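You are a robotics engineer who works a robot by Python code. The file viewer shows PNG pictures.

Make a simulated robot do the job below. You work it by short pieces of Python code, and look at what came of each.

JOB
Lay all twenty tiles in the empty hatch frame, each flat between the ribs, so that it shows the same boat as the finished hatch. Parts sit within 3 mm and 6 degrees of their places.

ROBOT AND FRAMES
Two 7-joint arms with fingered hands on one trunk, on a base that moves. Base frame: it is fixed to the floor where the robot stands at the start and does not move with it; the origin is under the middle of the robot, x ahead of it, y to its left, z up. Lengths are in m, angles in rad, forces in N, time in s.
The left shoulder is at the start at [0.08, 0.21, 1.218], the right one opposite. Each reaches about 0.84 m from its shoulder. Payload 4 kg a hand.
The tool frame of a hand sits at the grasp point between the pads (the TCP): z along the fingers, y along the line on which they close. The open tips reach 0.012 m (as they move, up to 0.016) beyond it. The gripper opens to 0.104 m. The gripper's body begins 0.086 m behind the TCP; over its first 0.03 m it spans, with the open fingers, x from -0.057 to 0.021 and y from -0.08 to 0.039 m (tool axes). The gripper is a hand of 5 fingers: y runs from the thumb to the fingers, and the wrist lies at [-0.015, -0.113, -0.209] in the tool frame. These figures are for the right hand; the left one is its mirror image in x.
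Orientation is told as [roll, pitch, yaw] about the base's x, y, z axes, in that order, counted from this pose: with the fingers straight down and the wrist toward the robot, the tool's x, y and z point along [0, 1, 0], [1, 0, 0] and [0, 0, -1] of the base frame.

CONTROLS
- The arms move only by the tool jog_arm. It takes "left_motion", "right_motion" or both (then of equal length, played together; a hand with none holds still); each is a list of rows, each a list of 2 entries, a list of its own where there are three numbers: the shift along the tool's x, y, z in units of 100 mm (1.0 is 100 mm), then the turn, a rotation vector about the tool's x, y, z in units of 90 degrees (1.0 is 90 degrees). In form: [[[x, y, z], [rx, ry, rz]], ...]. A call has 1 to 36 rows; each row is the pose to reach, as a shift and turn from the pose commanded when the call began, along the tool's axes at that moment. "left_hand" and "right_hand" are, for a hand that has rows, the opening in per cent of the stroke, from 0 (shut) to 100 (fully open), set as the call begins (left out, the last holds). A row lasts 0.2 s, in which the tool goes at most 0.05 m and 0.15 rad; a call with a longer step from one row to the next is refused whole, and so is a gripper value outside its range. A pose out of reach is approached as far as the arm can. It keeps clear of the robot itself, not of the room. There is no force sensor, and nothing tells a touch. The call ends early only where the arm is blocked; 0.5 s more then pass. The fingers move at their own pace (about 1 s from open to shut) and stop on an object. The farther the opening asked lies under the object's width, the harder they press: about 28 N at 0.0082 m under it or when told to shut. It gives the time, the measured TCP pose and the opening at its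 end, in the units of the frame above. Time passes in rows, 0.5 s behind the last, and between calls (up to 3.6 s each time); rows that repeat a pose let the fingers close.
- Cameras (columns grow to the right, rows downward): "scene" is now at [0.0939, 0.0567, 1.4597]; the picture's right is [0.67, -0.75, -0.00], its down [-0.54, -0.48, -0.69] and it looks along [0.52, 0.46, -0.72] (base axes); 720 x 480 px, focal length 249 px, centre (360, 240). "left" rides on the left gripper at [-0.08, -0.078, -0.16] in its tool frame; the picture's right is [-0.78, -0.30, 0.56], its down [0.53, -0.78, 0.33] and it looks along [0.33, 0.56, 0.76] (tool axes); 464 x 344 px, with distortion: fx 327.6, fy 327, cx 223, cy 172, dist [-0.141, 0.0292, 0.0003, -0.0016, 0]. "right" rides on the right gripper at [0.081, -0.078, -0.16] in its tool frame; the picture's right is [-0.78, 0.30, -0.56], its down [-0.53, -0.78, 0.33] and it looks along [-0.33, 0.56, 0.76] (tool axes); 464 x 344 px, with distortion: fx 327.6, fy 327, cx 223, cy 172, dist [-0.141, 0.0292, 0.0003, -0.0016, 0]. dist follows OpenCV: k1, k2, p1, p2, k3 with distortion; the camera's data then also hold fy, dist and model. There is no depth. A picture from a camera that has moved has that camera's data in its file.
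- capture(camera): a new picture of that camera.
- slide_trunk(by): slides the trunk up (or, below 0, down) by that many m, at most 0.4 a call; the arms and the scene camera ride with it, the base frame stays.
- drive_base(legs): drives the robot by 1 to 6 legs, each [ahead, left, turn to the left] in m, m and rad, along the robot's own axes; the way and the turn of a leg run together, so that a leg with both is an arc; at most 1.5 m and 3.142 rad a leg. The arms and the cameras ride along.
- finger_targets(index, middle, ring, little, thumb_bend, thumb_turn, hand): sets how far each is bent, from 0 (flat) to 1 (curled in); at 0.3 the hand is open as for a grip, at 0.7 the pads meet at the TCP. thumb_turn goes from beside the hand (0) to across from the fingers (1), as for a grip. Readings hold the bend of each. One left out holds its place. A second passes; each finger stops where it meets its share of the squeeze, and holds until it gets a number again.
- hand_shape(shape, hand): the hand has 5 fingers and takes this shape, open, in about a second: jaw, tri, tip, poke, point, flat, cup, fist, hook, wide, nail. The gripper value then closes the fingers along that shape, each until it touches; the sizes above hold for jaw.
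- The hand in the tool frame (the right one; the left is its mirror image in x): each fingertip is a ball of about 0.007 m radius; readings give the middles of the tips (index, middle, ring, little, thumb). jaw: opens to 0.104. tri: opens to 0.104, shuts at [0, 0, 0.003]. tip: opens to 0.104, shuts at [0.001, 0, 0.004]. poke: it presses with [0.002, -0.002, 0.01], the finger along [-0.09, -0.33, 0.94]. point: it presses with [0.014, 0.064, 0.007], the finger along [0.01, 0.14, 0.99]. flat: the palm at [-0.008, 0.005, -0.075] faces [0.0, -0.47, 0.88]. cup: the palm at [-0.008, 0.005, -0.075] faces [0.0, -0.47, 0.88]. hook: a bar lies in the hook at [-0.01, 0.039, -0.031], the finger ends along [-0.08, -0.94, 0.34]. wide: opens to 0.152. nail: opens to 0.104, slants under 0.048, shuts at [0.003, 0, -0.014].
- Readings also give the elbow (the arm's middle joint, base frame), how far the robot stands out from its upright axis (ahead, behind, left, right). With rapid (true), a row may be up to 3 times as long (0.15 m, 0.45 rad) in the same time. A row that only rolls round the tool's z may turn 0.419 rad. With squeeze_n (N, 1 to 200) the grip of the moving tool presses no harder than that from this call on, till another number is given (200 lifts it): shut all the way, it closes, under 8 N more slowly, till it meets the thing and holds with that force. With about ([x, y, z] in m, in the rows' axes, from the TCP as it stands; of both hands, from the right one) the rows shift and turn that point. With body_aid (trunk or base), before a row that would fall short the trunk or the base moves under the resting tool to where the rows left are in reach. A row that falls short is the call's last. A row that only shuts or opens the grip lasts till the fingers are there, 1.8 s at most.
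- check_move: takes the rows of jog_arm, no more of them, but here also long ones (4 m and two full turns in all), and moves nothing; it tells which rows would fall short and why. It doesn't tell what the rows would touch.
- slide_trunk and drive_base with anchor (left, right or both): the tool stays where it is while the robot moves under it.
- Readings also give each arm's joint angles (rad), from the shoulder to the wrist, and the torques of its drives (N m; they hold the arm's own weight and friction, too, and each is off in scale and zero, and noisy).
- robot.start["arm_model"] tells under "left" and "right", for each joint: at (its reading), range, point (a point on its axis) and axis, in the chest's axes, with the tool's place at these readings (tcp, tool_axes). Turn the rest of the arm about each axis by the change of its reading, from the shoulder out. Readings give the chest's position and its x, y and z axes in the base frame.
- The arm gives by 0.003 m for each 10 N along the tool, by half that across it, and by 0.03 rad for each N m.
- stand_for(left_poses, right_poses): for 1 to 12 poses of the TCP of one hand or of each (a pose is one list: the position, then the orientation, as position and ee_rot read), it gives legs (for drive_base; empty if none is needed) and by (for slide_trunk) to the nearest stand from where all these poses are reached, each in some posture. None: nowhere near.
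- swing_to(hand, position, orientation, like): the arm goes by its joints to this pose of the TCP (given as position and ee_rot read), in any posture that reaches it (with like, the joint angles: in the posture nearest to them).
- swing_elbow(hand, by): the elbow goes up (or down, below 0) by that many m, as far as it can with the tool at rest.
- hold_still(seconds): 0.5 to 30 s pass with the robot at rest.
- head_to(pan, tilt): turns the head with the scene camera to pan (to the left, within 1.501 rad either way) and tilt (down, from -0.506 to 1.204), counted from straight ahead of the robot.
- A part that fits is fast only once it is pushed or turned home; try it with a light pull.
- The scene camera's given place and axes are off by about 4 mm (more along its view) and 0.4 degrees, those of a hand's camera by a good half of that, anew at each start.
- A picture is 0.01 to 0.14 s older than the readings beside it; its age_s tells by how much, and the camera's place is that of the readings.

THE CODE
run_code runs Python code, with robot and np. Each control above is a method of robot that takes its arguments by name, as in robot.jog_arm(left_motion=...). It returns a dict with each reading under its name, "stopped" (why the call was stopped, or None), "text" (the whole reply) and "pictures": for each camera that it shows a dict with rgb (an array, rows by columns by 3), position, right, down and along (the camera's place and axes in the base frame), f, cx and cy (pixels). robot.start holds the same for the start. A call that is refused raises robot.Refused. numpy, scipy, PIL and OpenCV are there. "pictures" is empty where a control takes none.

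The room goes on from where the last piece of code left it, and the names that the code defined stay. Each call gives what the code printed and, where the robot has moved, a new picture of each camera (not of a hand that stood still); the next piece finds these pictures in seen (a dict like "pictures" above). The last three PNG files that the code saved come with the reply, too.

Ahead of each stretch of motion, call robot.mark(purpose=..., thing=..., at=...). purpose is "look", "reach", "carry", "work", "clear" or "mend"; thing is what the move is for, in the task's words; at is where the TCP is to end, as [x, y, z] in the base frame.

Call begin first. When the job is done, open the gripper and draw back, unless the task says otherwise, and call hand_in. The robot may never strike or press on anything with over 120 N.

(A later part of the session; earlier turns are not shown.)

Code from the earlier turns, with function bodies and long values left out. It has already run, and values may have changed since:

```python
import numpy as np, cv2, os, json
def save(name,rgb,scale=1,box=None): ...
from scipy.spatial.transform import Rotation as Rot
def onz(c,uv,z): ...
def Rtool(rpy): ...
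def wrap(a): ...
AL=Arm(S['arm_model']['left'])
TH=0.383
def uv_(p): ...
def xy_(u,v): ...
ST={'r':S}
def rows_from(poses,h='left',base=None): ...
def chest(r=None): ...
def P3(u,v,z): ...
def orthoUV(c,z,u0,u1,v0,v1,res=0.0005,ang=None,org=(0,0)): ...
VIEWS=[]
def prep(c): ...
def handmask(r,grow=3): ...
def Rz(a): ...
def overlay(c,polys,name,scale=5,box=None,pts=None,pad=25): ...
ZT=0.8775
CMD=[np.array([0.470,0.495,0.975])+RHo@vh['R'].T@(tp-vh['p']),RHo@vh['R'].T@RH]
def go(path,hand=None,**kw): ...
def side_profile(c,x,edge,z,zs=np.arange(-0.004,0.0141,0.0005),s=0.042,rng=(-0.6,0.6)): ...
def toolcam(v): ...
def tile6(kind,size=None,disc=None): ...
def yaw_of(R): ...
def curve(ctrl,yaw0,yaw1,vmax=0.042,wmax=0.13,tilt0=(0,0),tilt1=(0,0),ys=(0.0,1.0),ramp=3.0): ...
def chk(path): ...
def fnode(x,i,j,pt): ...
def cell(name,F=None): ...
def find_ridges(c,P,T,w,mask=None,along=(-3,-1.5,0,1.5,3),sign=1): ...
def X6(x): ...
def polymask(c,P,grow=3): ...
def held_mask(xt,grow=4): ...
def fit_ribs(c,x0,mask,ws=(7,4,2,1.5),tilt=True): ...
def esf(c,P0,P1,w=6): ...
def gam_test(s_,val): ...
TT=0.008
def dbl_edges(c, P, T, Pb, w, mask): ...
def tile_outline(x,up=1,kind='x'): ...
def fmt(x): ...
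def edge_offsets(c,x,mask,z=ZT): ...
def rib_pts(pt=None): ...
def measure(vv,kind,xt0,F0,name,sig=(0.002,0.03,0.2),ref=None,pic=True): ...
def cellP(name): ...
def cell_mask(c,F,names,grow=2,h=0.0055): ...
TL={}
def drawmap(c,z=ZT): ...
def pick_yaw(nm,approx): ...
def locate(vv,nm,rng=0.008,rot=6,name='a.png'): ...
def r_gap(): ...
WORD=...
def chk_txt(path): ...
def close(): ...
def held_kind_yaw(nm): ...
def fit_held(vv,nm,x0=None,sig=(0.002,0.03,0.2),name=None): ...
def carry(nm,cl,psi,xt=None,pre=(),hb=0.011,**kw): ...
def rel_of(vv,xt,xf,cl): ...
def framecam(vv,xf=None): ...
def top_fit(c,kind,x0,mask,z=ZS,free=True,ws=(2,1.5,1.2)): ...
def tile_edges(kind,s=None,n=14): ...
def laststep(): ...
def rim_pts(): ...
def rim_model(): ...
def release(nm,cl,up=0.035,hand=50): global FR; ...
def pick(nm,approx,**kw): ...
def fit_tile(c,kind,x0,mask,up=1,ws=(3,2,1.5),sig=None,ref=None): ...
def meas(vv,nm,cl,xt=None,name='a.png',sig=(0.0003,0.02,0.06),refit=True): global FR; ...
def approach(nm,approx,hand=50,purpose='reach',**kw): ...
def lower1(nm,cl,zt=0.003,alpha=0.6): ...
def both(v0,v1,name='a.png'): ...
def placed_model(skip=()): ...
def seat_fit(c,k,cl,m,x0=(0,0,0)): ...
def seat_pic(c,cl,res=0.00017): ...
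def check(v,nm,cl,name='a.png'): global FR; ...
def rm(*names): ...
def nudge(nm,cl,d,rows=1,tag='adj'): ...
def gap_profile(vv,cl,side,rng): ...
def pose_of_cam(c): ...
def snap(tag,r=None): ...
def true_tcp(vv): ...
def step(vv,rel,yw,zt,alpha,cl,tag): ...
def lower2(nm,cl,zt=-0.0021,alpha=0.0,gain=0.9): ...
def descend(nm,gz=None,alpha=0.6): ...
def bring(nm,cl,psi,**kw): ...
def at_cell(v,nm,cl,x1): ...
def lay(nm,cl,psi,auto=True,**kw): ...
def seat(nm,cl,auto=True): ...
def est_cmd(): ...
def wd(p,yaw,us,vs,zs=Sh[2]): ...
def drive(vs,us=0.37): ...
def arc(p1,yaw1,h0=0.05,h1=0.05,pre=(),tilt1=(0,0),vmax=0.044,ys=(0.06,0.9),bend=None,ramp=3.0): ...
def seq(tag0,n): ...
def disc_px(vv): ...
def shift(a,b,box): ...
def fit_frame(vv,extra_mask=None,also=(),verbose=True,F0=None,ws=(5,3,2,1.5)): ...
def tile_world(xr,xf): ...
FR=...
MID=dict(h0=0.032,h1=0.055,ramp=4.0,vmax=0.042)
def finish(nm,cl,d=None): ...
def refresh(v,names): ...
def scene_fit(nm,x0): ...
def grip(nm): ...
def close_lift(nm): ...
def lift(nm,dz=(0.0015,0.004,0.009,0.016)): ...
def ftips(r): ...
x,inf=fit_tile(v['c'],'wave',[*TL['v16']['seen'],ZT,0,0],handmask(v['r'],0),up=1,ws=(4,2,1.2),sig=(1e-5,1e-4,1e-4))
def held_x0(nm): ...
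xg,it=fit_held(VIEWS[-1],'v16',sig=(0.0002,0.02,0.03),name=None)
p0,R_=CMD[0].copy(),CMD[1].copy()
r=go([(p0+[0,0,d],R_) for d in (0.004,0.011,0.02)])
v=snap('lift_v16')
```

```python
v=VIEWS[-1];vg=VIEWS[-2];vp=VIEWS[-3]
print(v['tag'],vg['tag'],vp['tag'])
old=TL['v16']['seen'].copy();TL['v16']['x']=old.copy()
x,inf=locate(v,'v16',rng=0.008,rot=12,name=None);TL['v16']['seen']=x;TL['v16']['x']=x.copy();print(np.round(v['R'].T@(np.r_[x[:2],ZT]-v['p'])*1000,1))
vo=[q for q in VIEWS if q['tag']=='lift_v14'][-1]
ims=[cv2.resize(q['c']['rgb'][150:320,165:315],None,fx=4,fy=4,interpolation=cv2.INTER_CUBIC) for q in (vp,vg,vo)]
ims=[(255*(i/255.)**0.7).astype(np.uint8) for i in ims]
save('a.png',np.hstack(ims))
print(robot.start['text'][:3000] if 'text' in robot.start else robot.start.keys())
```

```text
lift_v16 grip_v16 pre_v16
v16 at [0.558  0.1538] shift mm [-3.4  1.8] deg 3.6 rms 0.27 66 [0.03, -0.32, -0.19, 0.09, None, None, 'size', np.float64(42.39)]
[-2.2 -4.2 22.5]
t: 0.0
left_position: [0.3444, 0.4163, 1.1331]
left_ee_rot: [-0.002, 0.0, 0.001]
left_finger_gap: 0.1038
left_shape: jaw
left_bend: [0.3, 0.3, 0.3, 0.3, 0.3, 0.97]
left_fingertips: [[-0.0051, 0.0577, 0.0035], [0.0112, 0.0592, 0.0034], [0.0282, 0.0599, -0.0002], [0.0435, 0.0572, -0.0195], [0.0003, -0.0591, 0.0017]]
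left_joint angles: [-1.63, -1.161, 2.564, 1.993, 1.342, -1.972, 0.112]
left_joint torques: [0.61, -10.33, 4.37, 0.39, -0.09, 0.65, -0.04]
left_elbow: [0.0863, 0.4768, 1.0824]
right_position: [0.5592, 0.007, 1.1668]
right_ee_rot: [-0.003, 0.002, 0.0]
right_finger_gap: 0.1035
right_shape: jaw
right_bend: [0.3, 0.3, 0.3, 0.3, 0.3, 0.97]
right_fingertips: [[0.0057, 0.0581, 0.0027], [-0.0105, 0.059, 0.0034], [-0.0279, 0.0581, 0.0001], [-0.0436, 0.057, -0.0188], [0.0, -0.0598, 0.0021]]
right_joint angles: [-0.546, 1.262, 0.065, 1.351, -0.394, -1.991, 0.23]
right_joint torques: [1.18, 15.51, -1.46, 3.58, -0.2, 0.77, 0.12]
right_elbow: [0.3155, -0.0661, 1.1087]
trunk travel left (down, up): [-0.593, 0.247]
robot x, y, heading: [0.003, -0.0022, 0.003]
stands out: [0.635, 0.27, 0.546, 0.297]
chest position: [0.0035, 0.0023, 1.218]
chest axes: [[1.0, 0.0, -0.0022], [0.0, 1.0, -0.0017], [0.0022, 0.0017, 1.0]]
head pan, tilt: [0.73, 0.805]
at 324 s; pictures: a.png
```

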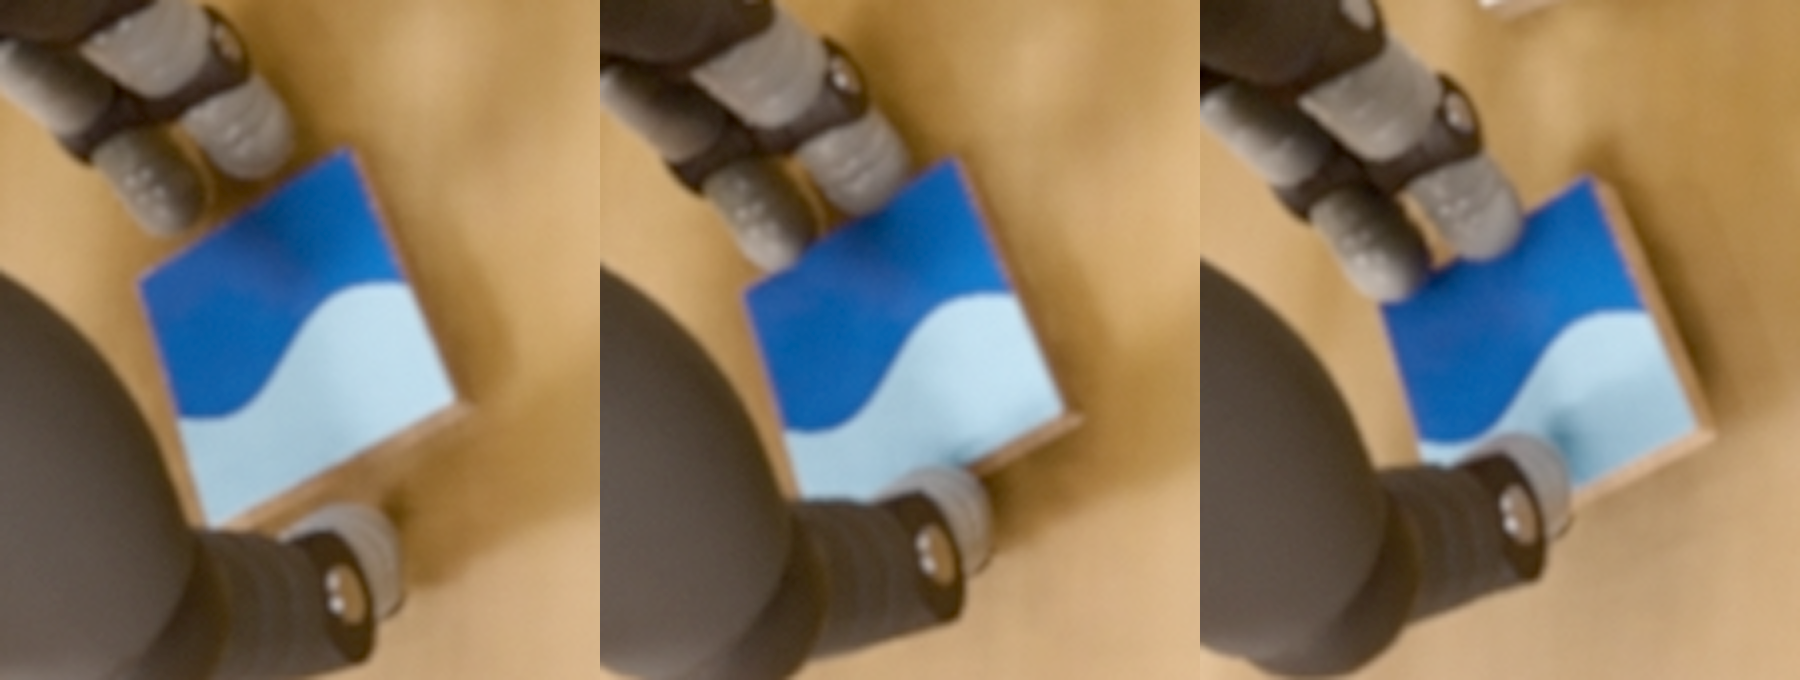

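```python
def held_x0(nm): return np.array([-0.003,-0.003,0.02,0.0113,0.004,0.012])
GOFF=np.array([-0.004,0,0.]);GZ=0.8870
def descend(nm,gz=None,alpha=0.6,hand=None):
    gz=GZ if gz is None else gz
    t=TL[nm];vv=VIEWS[-1];p,R=vv['p'],vv['R'];x=t['seen'];y0=yaw_of(R);dy=float(wrap(4*(x[2]-y0)))/4;pm=0.5*(p+vv['p_read'])
    Rg=Rz(dy)@CMD[1];d=np.r_[x[:2],gz]-(Rz(dy)@R@GOFF)*[1,1,0]-np.r_[p[:2],pm[2]];tg=CMD[0]+d+alpha*(pm-CMD[0])
    hz=CMD[0][2]-tg[2];fr=(0.62,0.2,0) if hand is None else (1,0.85,0.55,0.2,0)
    r=go([(tg+[0,0,hz*f],Rg) for f in fr],hand=hand);ST['yaw']+=dy
    return pre_meas(nm)
def pre_meas(nm):
    t=TL[nm];x=t['seen'];r=ST['r'];v=snap('pre_'+nm)
    x,inf=fit_tile(v['c'],t['kind'],[x[0],x[1],x[2],ZT,0,0],handmask(r,1),up=1,ws=(3,1.5,1.2),sig=(1e-5,1e-4,1e-4))
    loc=v['R'].T@(x[[0,1,3]]-v['p']);zc=loc[2];loc[2]+=0.5*(v['p_read'][2]-v['p'][2]);print('tile in tool',np.round(loc*1000,1),'(cam z',round(zc*1000,1),') dyaw',round(np.degrees(float(wrap(4*(x[2]-yaw_of(v['R']))))/4),1),inf['rms'])
    t['k']=int(round(float(wrap(x[2]-yaw_of(v['R'])))/(np.pi/2)))%4;t['loc']=loc;t['inf2']=inf
    return loc
def grip(nm,hand=None):
    loc=descend(nm,hand=hand)
    if not(abs(loc[0]-GOFF[0])<0.003 and abs(loc[1])<0.003 and 0.009<loc[2]<0.0108 and TL[nm]['inf2']['rms']<0.6): print('not centred');return False
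    return close_lift(nm)
x=TL['v16']['seen'];robot.mark(purpose='mend',thing=WORD['wave'],at=[float(x[0]),float(x[1]),0.887])
ok=grip('v16',hand=50);print(ok)
```

```text
t 325.2 err mm [-1.2  1.1  2.4] mrad [ 0.  0. -4.] gap 0.0513 q [ 0.15  0.28 -0.48  1.72  0.09 -1.32  0.08]
tile in tool [-3.6  1.6 11.9] (cam z 12.1 ) dyaw -0.0 0.31
not centred
False
at 325 s; pictures: scene, left
```

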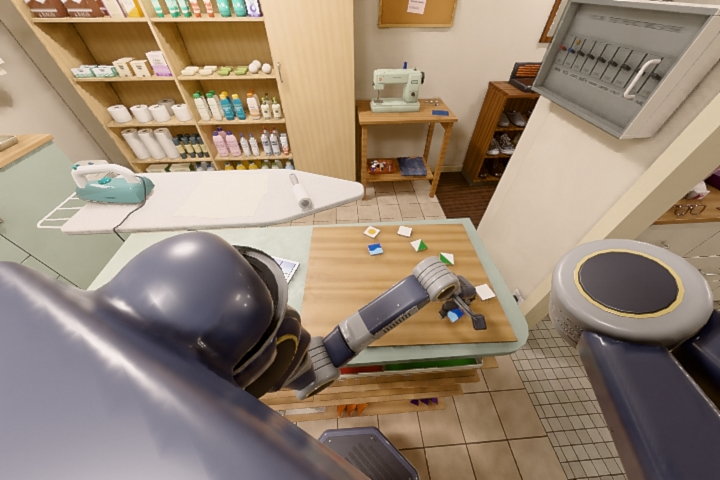

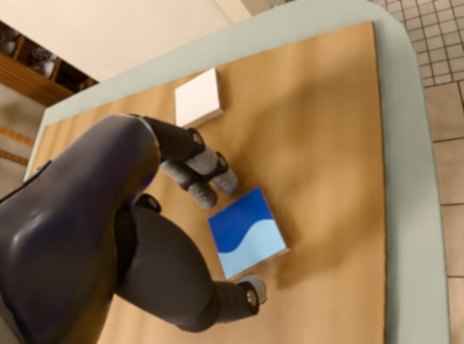

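```python
def trim(nm,zt=0.0099,gain=0.85):
    loc=TL[nm]['loc'];d=CMD[1]@np.array([0.5*(loc[0]-GOFF[0]),0.8*(loc[1]+0.0005),gain*(loc[2]-zt)])
    go([(CMD[0]+d,CMD[1].copy())]);loc=pre_meas(nm)
    if not(abs(loc[0]-GOFF[0])<0.003 and abs(loc[1])<0.003 and 0.0089<loc[2]<0.0108): print('not centred');return False
    return close_lift(nm)
ok=trim('v16');print(ok)
```

```text
t 325.6 err mm [-0.4  0.6  1.2] mrad [ 0.  0. -4.] gap 0.0513 q [ 0.15  0.28 -0.48  1.71  0.09 -1.31  0.08]
tile in tool [-3.4 -0.4  9.1] (cam z 9.5 ) dyaw 0.1 0.31
t 326.9 err mm [-0.2  0.7  2.1] mrad [-1. -2. -4.] gap 0.029 q [ 0.15  0.29 -0.48  1.71  0.09 -1.31  0.08]
[[-8.9, 19.1, 3.5], [8.9, 22.2, 3.9], [0.0, -22.5, 2.9]] [0.61, 0.59, 0.96, 0.97, 0.59, 1.0] z 0.8871
t 328.2 err mm [-0.7  0.1  0.6] mrad [ 0.  0. -4.] gap 0.0293 q [ 0.14  0.31 -0.48  1.74  0.1  -1.36  0.09]
gap 0.029 -> 0.0293 [[-9.3, 19.7, 3.6], [8.1, 20.7, 3.7], [0.6, -21.4, 2.7]] [0.62, 0.59, 1.0, 1.0, 0.58, 1.0]
held xyz [-2.86 -3.66 11.31] yaw,tx,ty [ 1.01 -0.25 -0.54] 0.2 52 [0.09, -0.14, 0.0, -0.07, None, None, 'size', np.float64(42.51)]
True
at 328 s; pictures: scene, left, a.png
```

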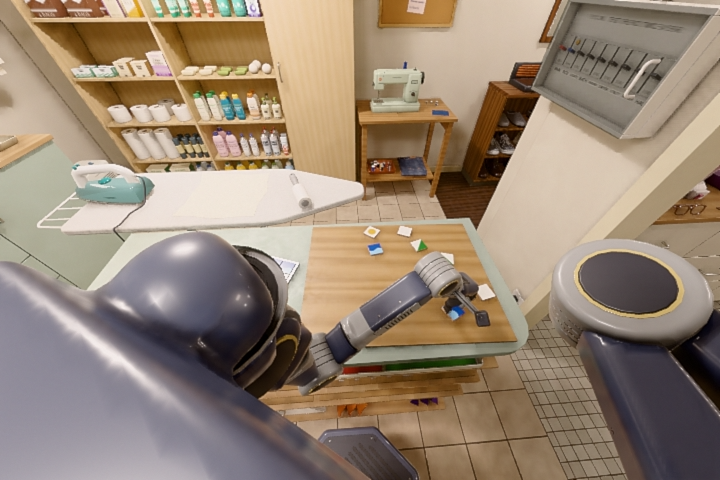

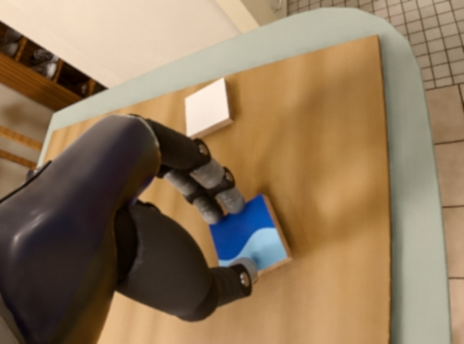

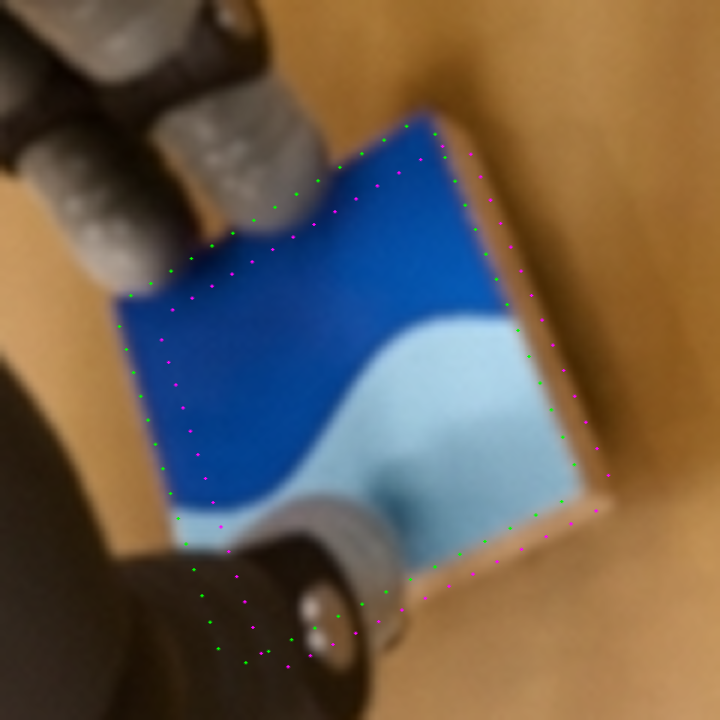

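```python
xt=ST['xt'];y=FR[2]+float(wrap(4*xt[2]))/4;R=Rtool([0,0,y]);p=cell('A5')+[0,0,0.011+TT]-R@xt[[0,1,3]]
path=arc(p,y,**MID);c=robot.check_move(left_motion=rows_from(path,base=CMD));print(len(path),c['text'][:1500]);print(list(c.keys()))
```

```text
23 every row is in reach
left fingertips at the last pose, as now bent (base frame): [[0.417, 0.937, 0.898], [0.413, 0.954, 0.897], [0.383, 0.962, 0.966], [0.379, 0.973, 0.971], [0.375, 0.933, 0.898]]
['stopped', 'text', 'every row is in reach', 'left fingertips at the last pose, as now bent (base frame)', 'pictures']
at 328 s; pictures: scene
```

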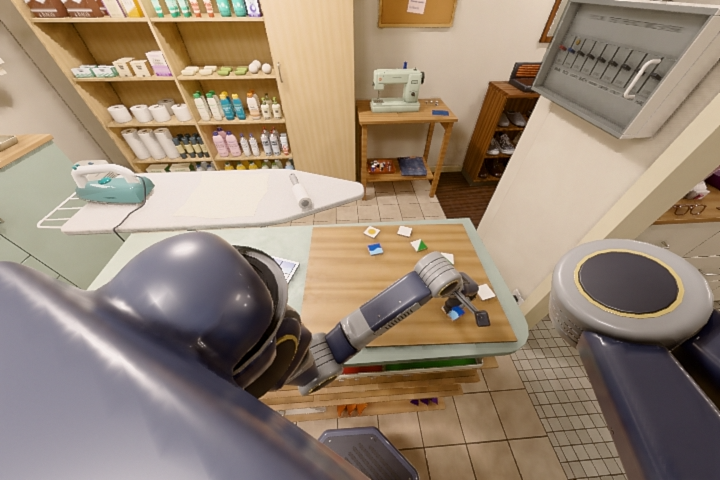

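```python
def simq(path,q=None):
    cp,cR=chest();q=np.array(ST['r']['left_joint angles'] if q is None else q,float);out=[q.copy()]
    for p,R in path:
        pt=cR.T@(p-cp);Rt=cR.T@R
        for it in range(12):
            p0,R0_,_=AL.fk(q);e=np.r_[pt-p0,0.3*Rot.from_matrix(Rt@R0_.T).as_rotvec()];J=np.zeros((6,7))
            for j in range(7):
                dq=q.copy();dq[j]+=1e-5;p1,R1,_=AL.fk(dq);J[:,j]=np.r_[p1-p0,0.3*Rot.from_matrix(R1@R0_.T).as_rotvec()]/1e-5
            q=q+0.5*J.T@np.linalg.solve(J@J.T+1e-5*np.eye(6),e)
        out.append(q.copy())
    return np.array(out)
mid=uv_((CMD[0]+p)/2)[0]
for b,ys in ((None,(0.06,0.9)),(0.75,(0.06,0.9)),(0.85,(0.06,0.9)),(None,(0.3,0.95)),(0.75,(0.3,0.95)),(None,(0.0,0.5))):
    path=arc(p,y,bend=None if b is None else P3(b,mid[1],0.94),ys=ys,**MID);Q=simq(path);dQ=np.diff(Q,axis=0)
    print(b,ys,len(path),'min q2',Q[:,1].min().round(2),'max step',np.abs(dQ).max(0).round(2),'max acc',np.abs(np.diff(dQ,axis=0)).max().round(2),'end',Q[-1].round(2),chk_txt(path))
```

```text
None (0.06, 0.9) 23 min q2 -0.14 max step [0.08 0.09 0.1  0.16 0.08 0.06 0.09] max acc 0.06 end [ 1.6   0.79  0.51  1.04  0.25 -1.56 -1.24] every row is in reach
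0.75 (0.06, 0.9) 23 min q2 -0.0 max step [0.08 0.08 0.08 0.15 0.06 0.05 0.08] max acc 0.06 end [ 1.63  0.78  0.45  1.04  0.3  -1.56 -1.22] every row is in reach
0.85 (0.06, 0.9) 23 min q2 0.1 max step [0.08 0.07 0.07 0.13 0.04 0.04 0.07] max acc 0.05 end [ 1.65  0.78  0.4   1.04  0.33 -1.55 -1.2 ] every row is in reach
None (0.3, 0.95) 23 min q2 -0.05 max step [0.09 0.08 0.09 0.14 0.09 0.08 0.14] max acc 0.06 end [ 1.61  0.79  0.49  1.04  0.27 -1.56 -1.23] every row is in reach
0.75 (0.3, 0.95) 23 min q2 0.08 max step [0.09 0.07 0.08 0.13 0.08 0.07 0.13] max acc 0.06 end [ 1.64  0.78  0.43  1.04  0.31 -1.55 -1.21] every row is in reach
None (0.0, 0.5) 23 min q2 -0.24 max step [0.09 0.12 0.12 0.17 0.11 0.06 0.16] max acc 0.06 end [ 1.58  0.8   0.54  1.04  0.23 -1.57 -1.26] every row is in reach
at 328 s; pictures: scene
```

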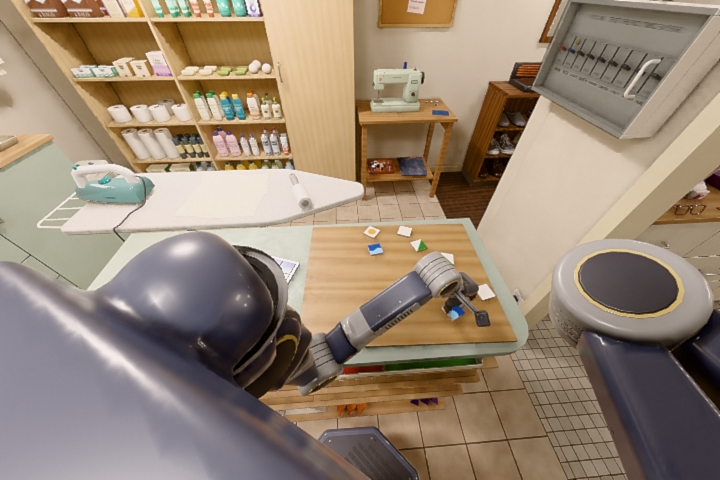

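```python
GENT=dict(h0=0.032,h1=0.055,ramp=5.0,vmax=0.037)
ok=lay('v16','A5',0,bend=P3(0.72,mid[1],0.93),**GENT);print(ok)
```

```text
t 334.7 err mm [-1.4 -0.5  1.4] mrad [ 2.  5. -3.] gap 0.0294 q [ 1.63  0.78  0.45  1.06  0.29 -1.57 -1.23]
held xyz [-2.72 -3.59 11.24] yaw,tx,ty [ 1.68 -0.06 -1.18] 0.25 47 [-0.1, -0.19, 0.1, 0.04, None, None, 'size', np.float64(42.28)]
frame xyz [ 299.47 1002.78  870.7 ] yaw,tx,ty [17.96  0.08 -0.2 ] 0.31 [5, 32, 17]
bottom centre rel. A5 [-1.03 -0.45 11.69] yaw -0.26 normal lean deg [0.3 0.6]
t 335.5 err mm [-1.8  0.6  0.3] mrad [ 2.  5. -3.] gap 0.0294 q [ 1.63  0.77  0.46  1.04  0.3  -1.55 -1.24]
frame xyz [ 300.1  1003.51  870.82] yaw,tx,ty [18.06  0.08 -0.2 ] 0.28 [0, 24, 19]
bottom centre rel. A5 [-0.86 -0.2   3.45] yaw -0.39 normal lean deg [0.4 0.7]
step cmd [ 0.3  0.6 -7.6] done [ 0.2  0.3 -8.2] err before [-1.2  0.2  1.7]
t 336.1 err mm [ 0.  -0.4  1.7] mrad [ 4.  4. -3.] gap 0.0292 q [ 1.63  0.77  0.46  1.04  0.3  -1.54 -1.24]
frame xyz [ 300.08 1002.7   870.51] yaw,tx,ty [17.89  0.09 -0.18] 0.3 [3, 24, 16]
bottom centre rel. A5 [ 1.65 -0.38  0.16] yaw -0.39 normal lean deg [0.2 0.6]
step cmd [ 0.8  0.2 -5.6] done [ 2.5 -0.2 -3.3] err before [-1.3 -0.1  1.1]
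look before letting go
False
at 336 s; pictures: scene, left, b.png
```

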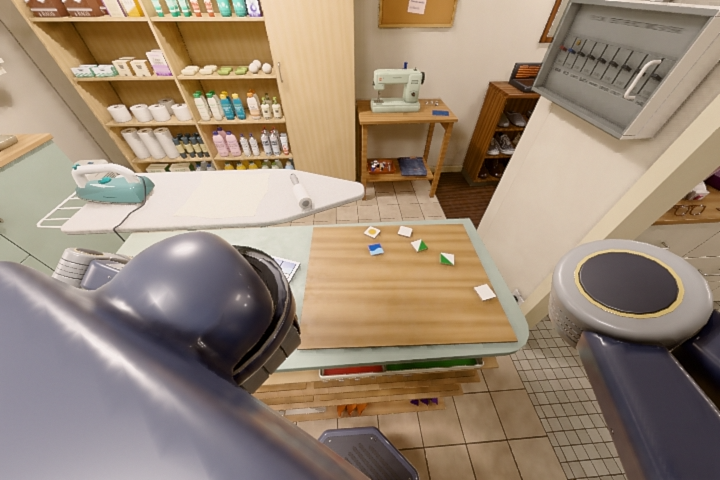

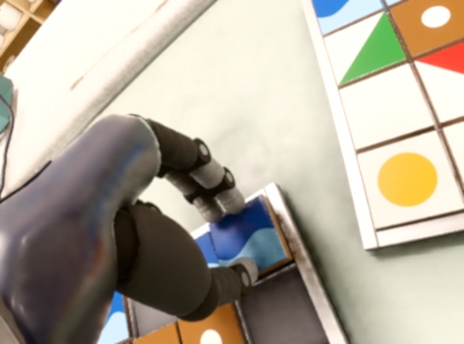

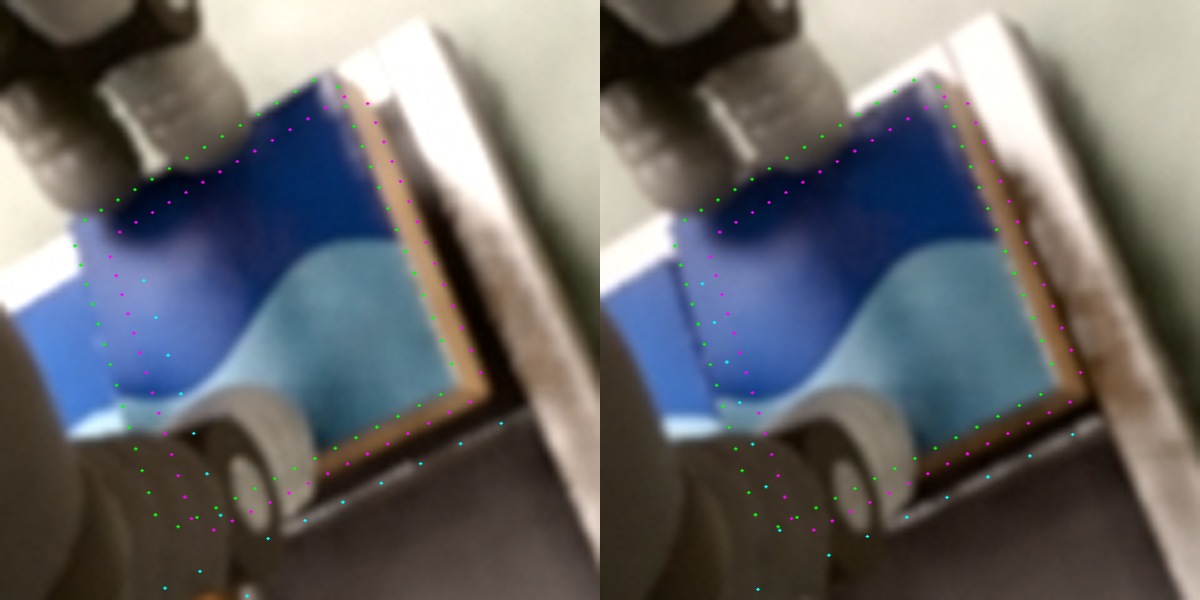

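```python
v=nudge('v16','A5',[-0.0014,0.0003,0.0003],rows=2)
```

```text
t 336.9 err mm [-1.  -0.1  1.6] mrad [ 3.  3. -3.] gap 0.0293 q [ 1.63  0.77  0.46  1.04  0.3  -1.54 -1.24]
frame xyz [ 300.26 1002.35  870.57] yaw,tx,ty [17.96  0.07 -0.19] 0.3 [0, 24, 14]
bottom centre rel. A5 [-0.34 -0.23 -0.86] yaw -0.38 normal lean deg [0.2 0.8]
step cmd [-1.4  0.3  0.3] done [-2.   0.2 -1. ] err before [ 1.2 -0.8  2.8]
at 337 s; pictures: scene, a.png
```

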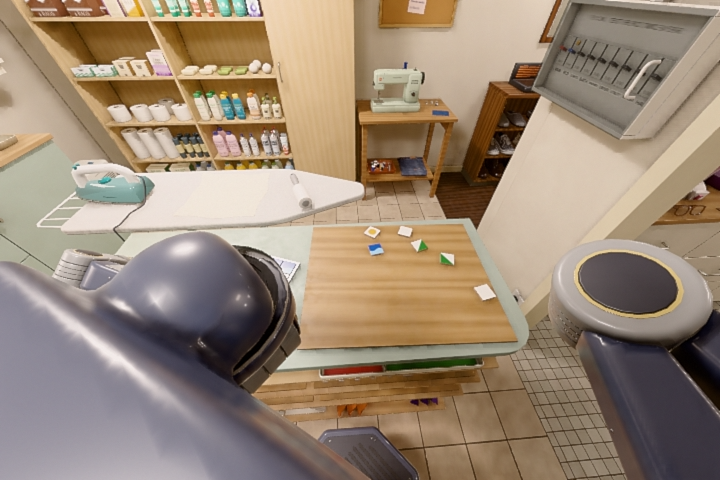

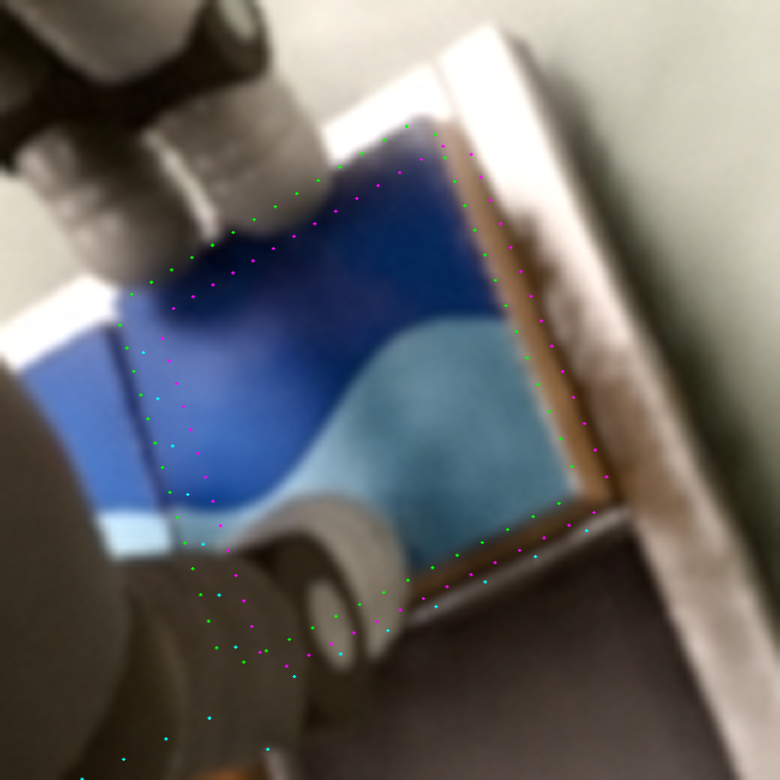

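```python
ok=finish('v16','A5',[0.0,0.0001,-0.0014]);print(ok)
```

```text
t 337.5 err mm [ 0.2  0.4 -0.1] mrad [ 2.  5. -3.] gap 0.0293 q [ 1.63  0.77  0.46  1.03  0.3  -1.53 -1.24]
frame xyz [ 298.02 1002.77  870.61] yaw,tx,ty [17.99  0.08 -0.18] 0.32 [0, 24, 16]
bottom centre rel. A5 [ 0.2   0.03 -3.7 ] yaw -0.32 normal lean deg [0.3 0.7]
step cmd [ 0.   0.1 -1.4] done [ 0.6  0.2 -2.8] err before [ 0.8 -1.2  1.6]
t 339.6 err mm [-0.7 -1.3  2.5] mrad [ 2.  5. -3.] gap 0.0521 q [ 1.62  0.8   0.45  1.1   0.29 -1.62 -1.2 ]
frame xyz [ 300.21 1002.22  870.51] yaw,tx,ty [17.85  0.03 -0.19] 0.27 [1, 37, 34]
A5 lies at [-0.18 -0.33] mm 0.71 deg; rms 0.36 [-0.16, 0.02, -0.09, 0.07, None, None]
True
at 340 s; pictures: scene, left, a.png
```

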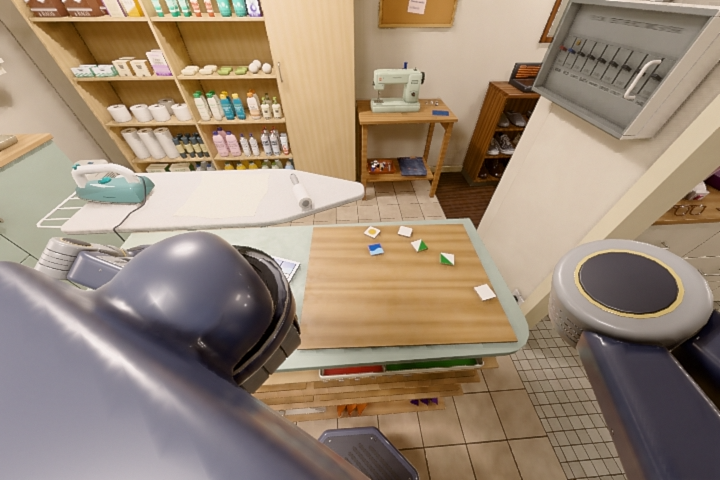

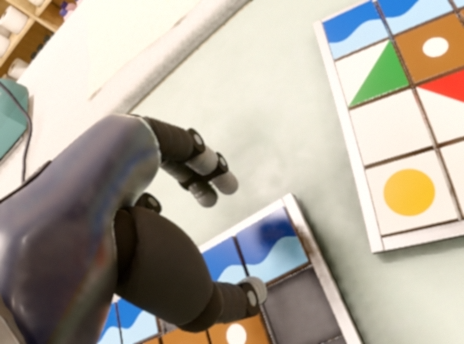

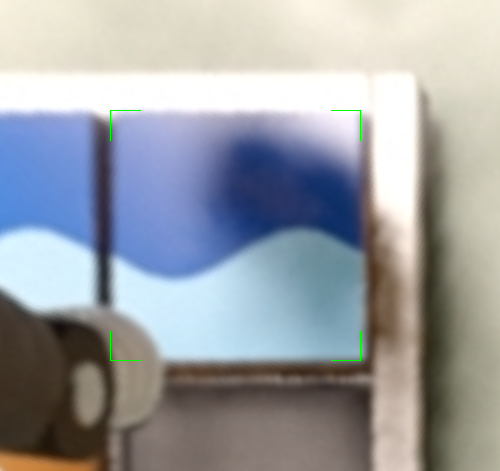

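```python
GZ=0.8866
def grip(nm,hand=None):
    loc=descend(nm,hand=hand)
    if TL[nm]['inf2']['rms']>0.6 or abs(loc[0]-GOFF[0])>0.004 or abs(loc[1])>0.004: print('look first');return False
    if not(abs(loc[0]-GOFF[0])<0.003 and abs(loc[1])<0.003 and 0.0089<loc[2]<0.0107): return trim(nm,gain=0.75)
    return close_lift(nm)
ok=pick('g7',-16);print(ok,TL['g7'].get('k'),ST['r']['left_elbow'])
```

```text
t 344.5 err mm [-0.4 -0.7 -0.1] mrad [-3.  1. -0.] gap 0.0521 q [-0.01  0.76 -0.26  1.08 -0.25 -1.33  0.74]
g7 at [0.7451 0.1857] shift mm [-1.6 -0.2] deg 0.2 rms 0.3 66 [-0.47, 1.12, -0.09, 0.07, -0.11, None, 'size', np.float64(42.92)]
t 346.1 err mm [-0.2  1.   1.7] mrad [-3.  3. -1.] gap 0.0521 q [-0.01  0.73 -0.26  1.05 -0.26 -1.28  0.76]
tile in tool [-4.3 -0.3 10.1] (cam z 9.5 ) dyaw 0.2 0.35
t 348.0 err mm [-0.4  0.9  2.1] mrad [-3.  3. -1.] gap 0.024 q [-0.01  0.74 -0.26  1.05 -0.26 -1.28  0.76]
[[-8.9, 17.2, 4.0], [7.4, 19.2, 4.3], [0.8, -24.7, 3.0]] [0.63, 0.61, 0.98, 0.99, 0.59, 1.0] z 0.8886
odd gap
False 1 [0.3979, 0.3727, 1.0242]
at 348 s; pictures: scene, left, a.png
```

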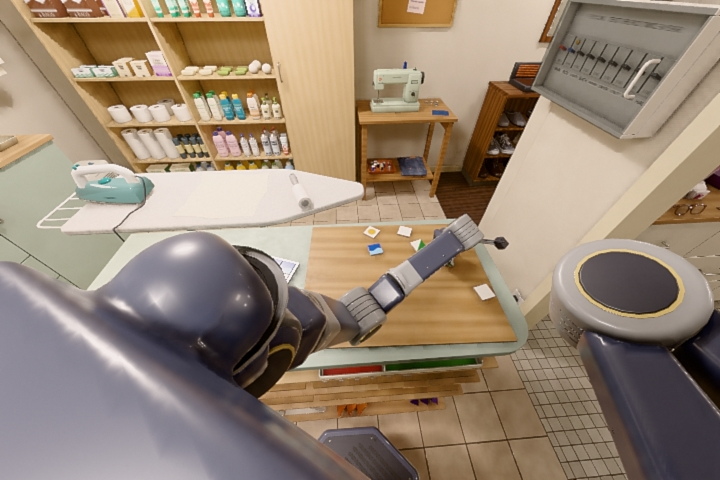

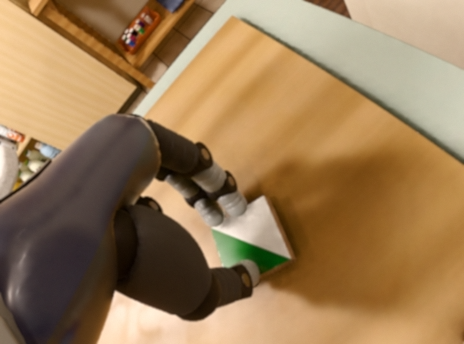

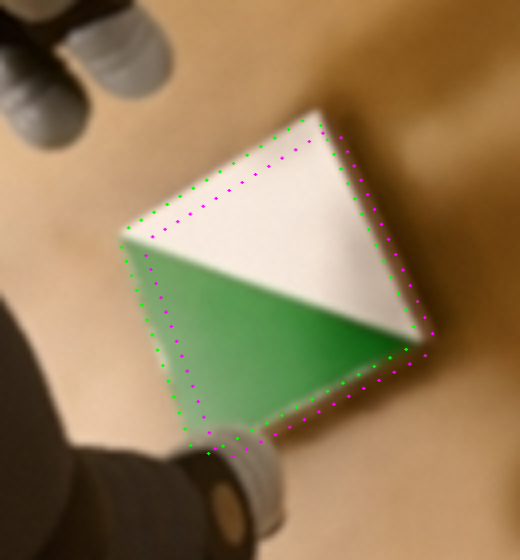

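```python
def sep(r=None):
    ft=np.array((r or ST['r'])['left_fingertips']);return 0.5*(ft[0,1]+ft[1,1])-ft[4,1]
def lift(nm,dz=(0.0015,0.004,0.009,0.016)):
    p0,R_=CMD[0].copy(),CMD[1].copy();g0=r_gap()
    robot.mark(purpose='carry',thing=WORD[TL[nm]['kind']],at=(p0+[0,0,0.016]).tolist())
    r=go([(p0+[0,0,d],R_) for d in dz]);print('gap',g0,'->',r_gap(),ftips(r),r['left_bend'])
    if sep()<0.0395: print('tile lost');return False
    v=snap('lift_'+nm);ST['xt'],it=fit_held(v,nm,sig=(0.0003,0.02,0.06),name='a.png');return True
def close_lift(nm):
    p0,R_=CMD[0].copy(),CMD[1].copy()
    r=go([(p0,R_)],hand=0,squeeze_n=6);g0=r_gap();print(ftips(r),r['left_bend'],'z',r['left_position'][2])
    if not(0.040<sep()<0.0455 and g0<0.0312): print('odd gap');return False
    return lift(nm)
def at_cell(v,nm,cl,x1):
    if sep()<0.0395: print('tile lost');return None
    x2,it=fit_held(v,nm,x1,sig=(0.0003,0.02,0.06));d=x2-x1
    ST['agree']=np.abs(d[:2]).max()<0.0007 and abs(d[2])<0.027
    ST['xt']=0.4*x1+0.6*x2 if ST['agree'] else x2;ST['it']=it
    _,ST['rel'],ST['yw']=meas(v,nm,cl,ST['xt'],name='b.png',refit=False);return v
ok=lift('g7');print(ok)
```

```text
t 349.2 err mm [0.1 1.5 1.8] mrad [-3.  1. -1.] gap 0.024 q [-0.    0.74 -0.25  1.09 -0.26 -1.33  0.74]
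gap 0.024 -> 0.024 [[-8.1, 15.7, 3.9], [7.4, 19.2, 4.3], [0.8, -24.7, 3.0]] [0.63, 0.61, 1.0, 1.0, 0.59, 1.0]
held xyz [-3.89 -6.01 11.29] yaw,tx,ty [ 1.06  0.14 -0.77] 0.32 66 [0.42, 0.2, -0.14, -0.06, 0.24, None, 'size', np.float64(42.67)]
True
at 349 s; pictures: scene, left, a.png
```

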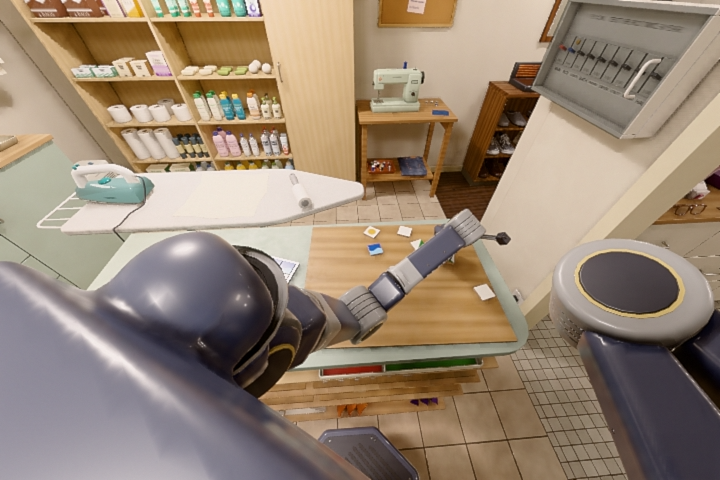

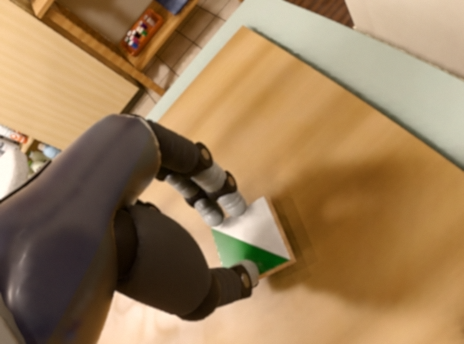

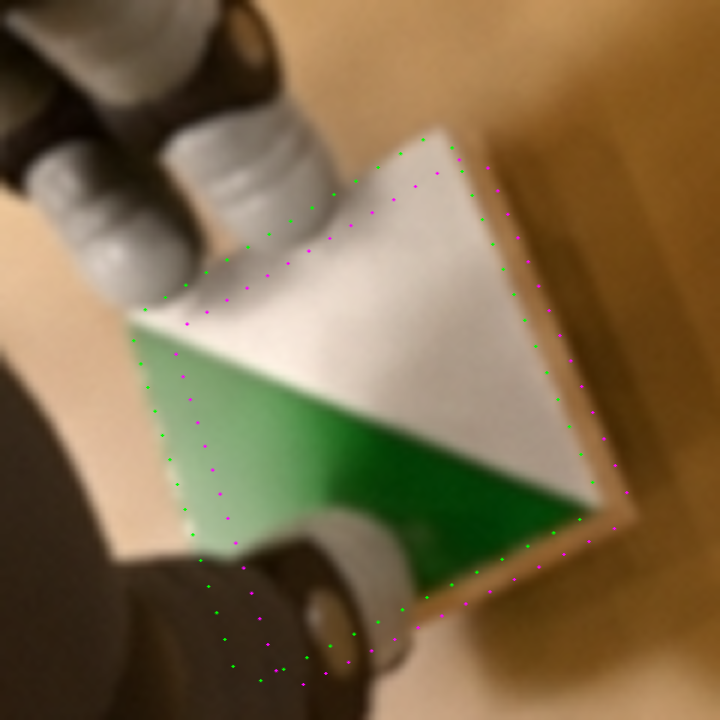

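```python
ok=lay('g7','B5',0,**GENT);print(ok)
```

```text
t 355.1 err mm [-0.4  2.1  2.3] mrad [-1.  1. -4.] gap 0.0 q [ 1.66  0.75  0.52  1.14  0.28 -1.66 -1.31]
tile lost
look first
False
at 355 s; pictures: scene, left
```

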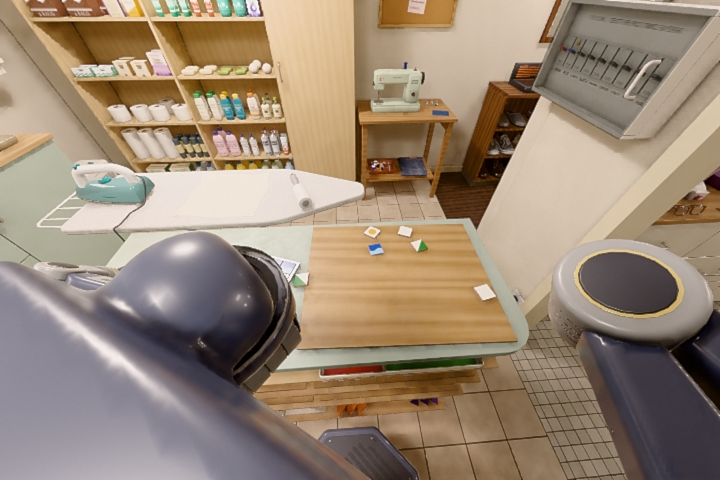

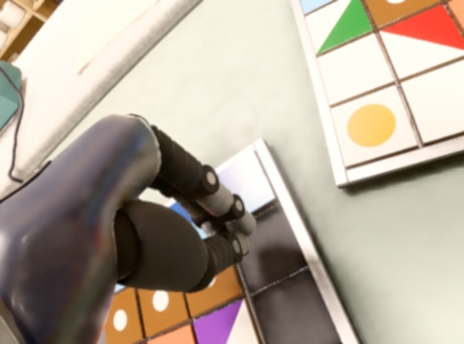

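```python
cS=robot.capture(camera='scene')['pictures']['scene']
g=onz(cS,np.array([[301.,280.]]),ZT)[0];U=uv_(g[:2])[0];print(g,U)
o=orthoUV(cS,ZT,U[0]-0.1,U[0]+0.14,U[1]-0.1,U[1]+0.14,0.0003).copy();save('s.png',o)
save('a.png',cv2.resize(cS['rgb'][240:310,255:345],None,fx=10,fy=10,interpolation=cv2.INTER_CUBIC))
for k in ('Fc','fa','fu','fv','cF'):
    print(k,globals()[k] if not isinstance(globals()[k],dict) else 'dict')
```

```text
[0.52792105 0.60094435 0.8775    ] [0.71424774 0.36011792]
Fc [0.29205076 0.98770206 0.872     ]
fa 0.3009695251562665
fu [0.95504953 0.29644629 0.        ]
fv [-0.29644629  0.95504953  0.        ]
cF dict
at 355 s; pictures: s.png, a.png
```

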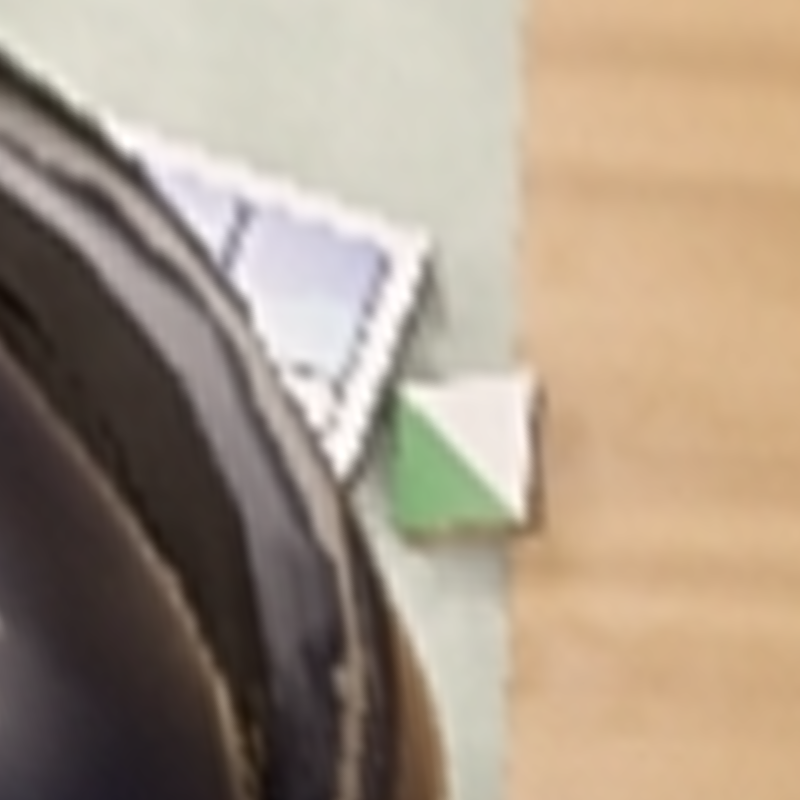

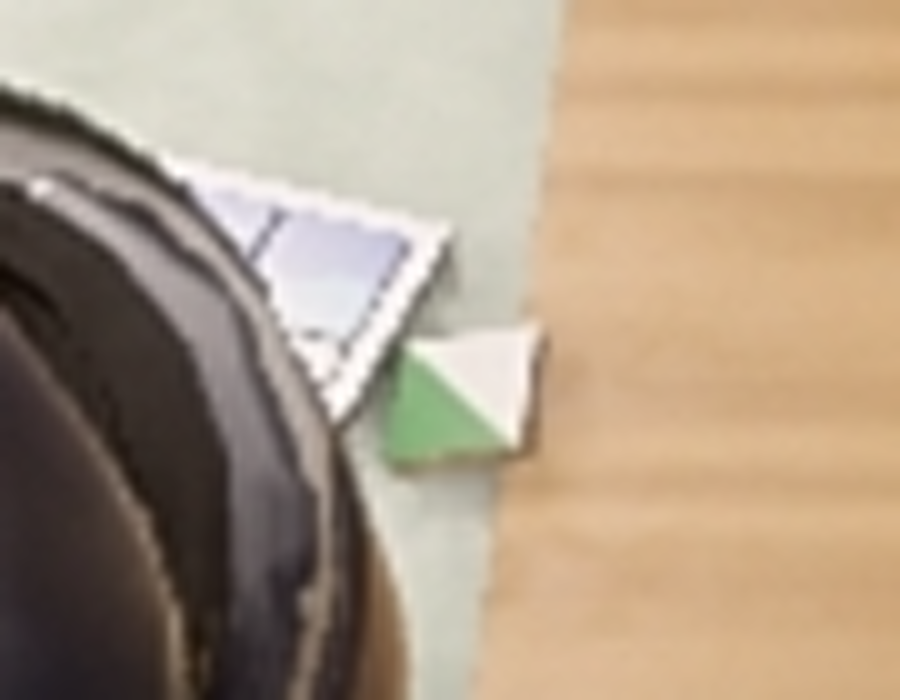

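```python
nm='g7';TL[nm]['x']=np.r_[xy_(0.711,0.356),TH+np.radians(88)]
y=TH+np.radians(-2);roll=-0.12;R=Rtool([roll,0,y]);print('tool z in uv',uv_(R[:2,2]),R[2,2])
p=np.r_[TL[nm]['x'][:2],0.875]-R@np.array([-0.004,0,0.031])
path=arc(p,y,h0=0.035,h1=0.04,tilt1=(roll,0));print(len(path),chk_txt(path+[(p+R[:,2]*0.022,R)]));Q=simq(path);print(Q[-1].round(2))
cp,cR=chest();print('elbow z',[round(float((cp+cR@AL.fk(q)[2][3])[2]),3) for q in Q])
if 'every row' in chk_txt(path+[(p+R[:,2]*0.022,R)]):
    robot.mark(purpose='mend',thing=WORD['green'],at=(p+R[:,2]*0.021).tolist())
    r=go(path,hand=50);ST['yaw']=y;v=snap('hov_g7');print(r['left_elbow'])
    save('a.png',cv2.resize(v['c']['rgb'][130:330,170:370],None,fx=5,fy=5,interpolation=cv2.INTER_CUBIC))
```

```text
tool z in uv [[-0.0041779  -0.11963928]] -0.9928086358538664
11 every row is in reach
[ 0.81  0.    0.32  2.04  0.32 -1.46 -0.28]
elbow z [1.026, 1.022, 1.012, 0.999, 0.986, 0.976, 0.968, 0.962, 0.958, 0.957, 0.957, 0.957]
t 357.7 err mm [-0.5  2.7  0.4] mrad [ 1. -3. -1.] gap 0.0512 q [ 0.81  0.    0.34  2.04  0.33 -1.47 -0.28]
[0.2087, 0.4327, 0.9559]
at 358 s; pictures: scene, left, a.png
```

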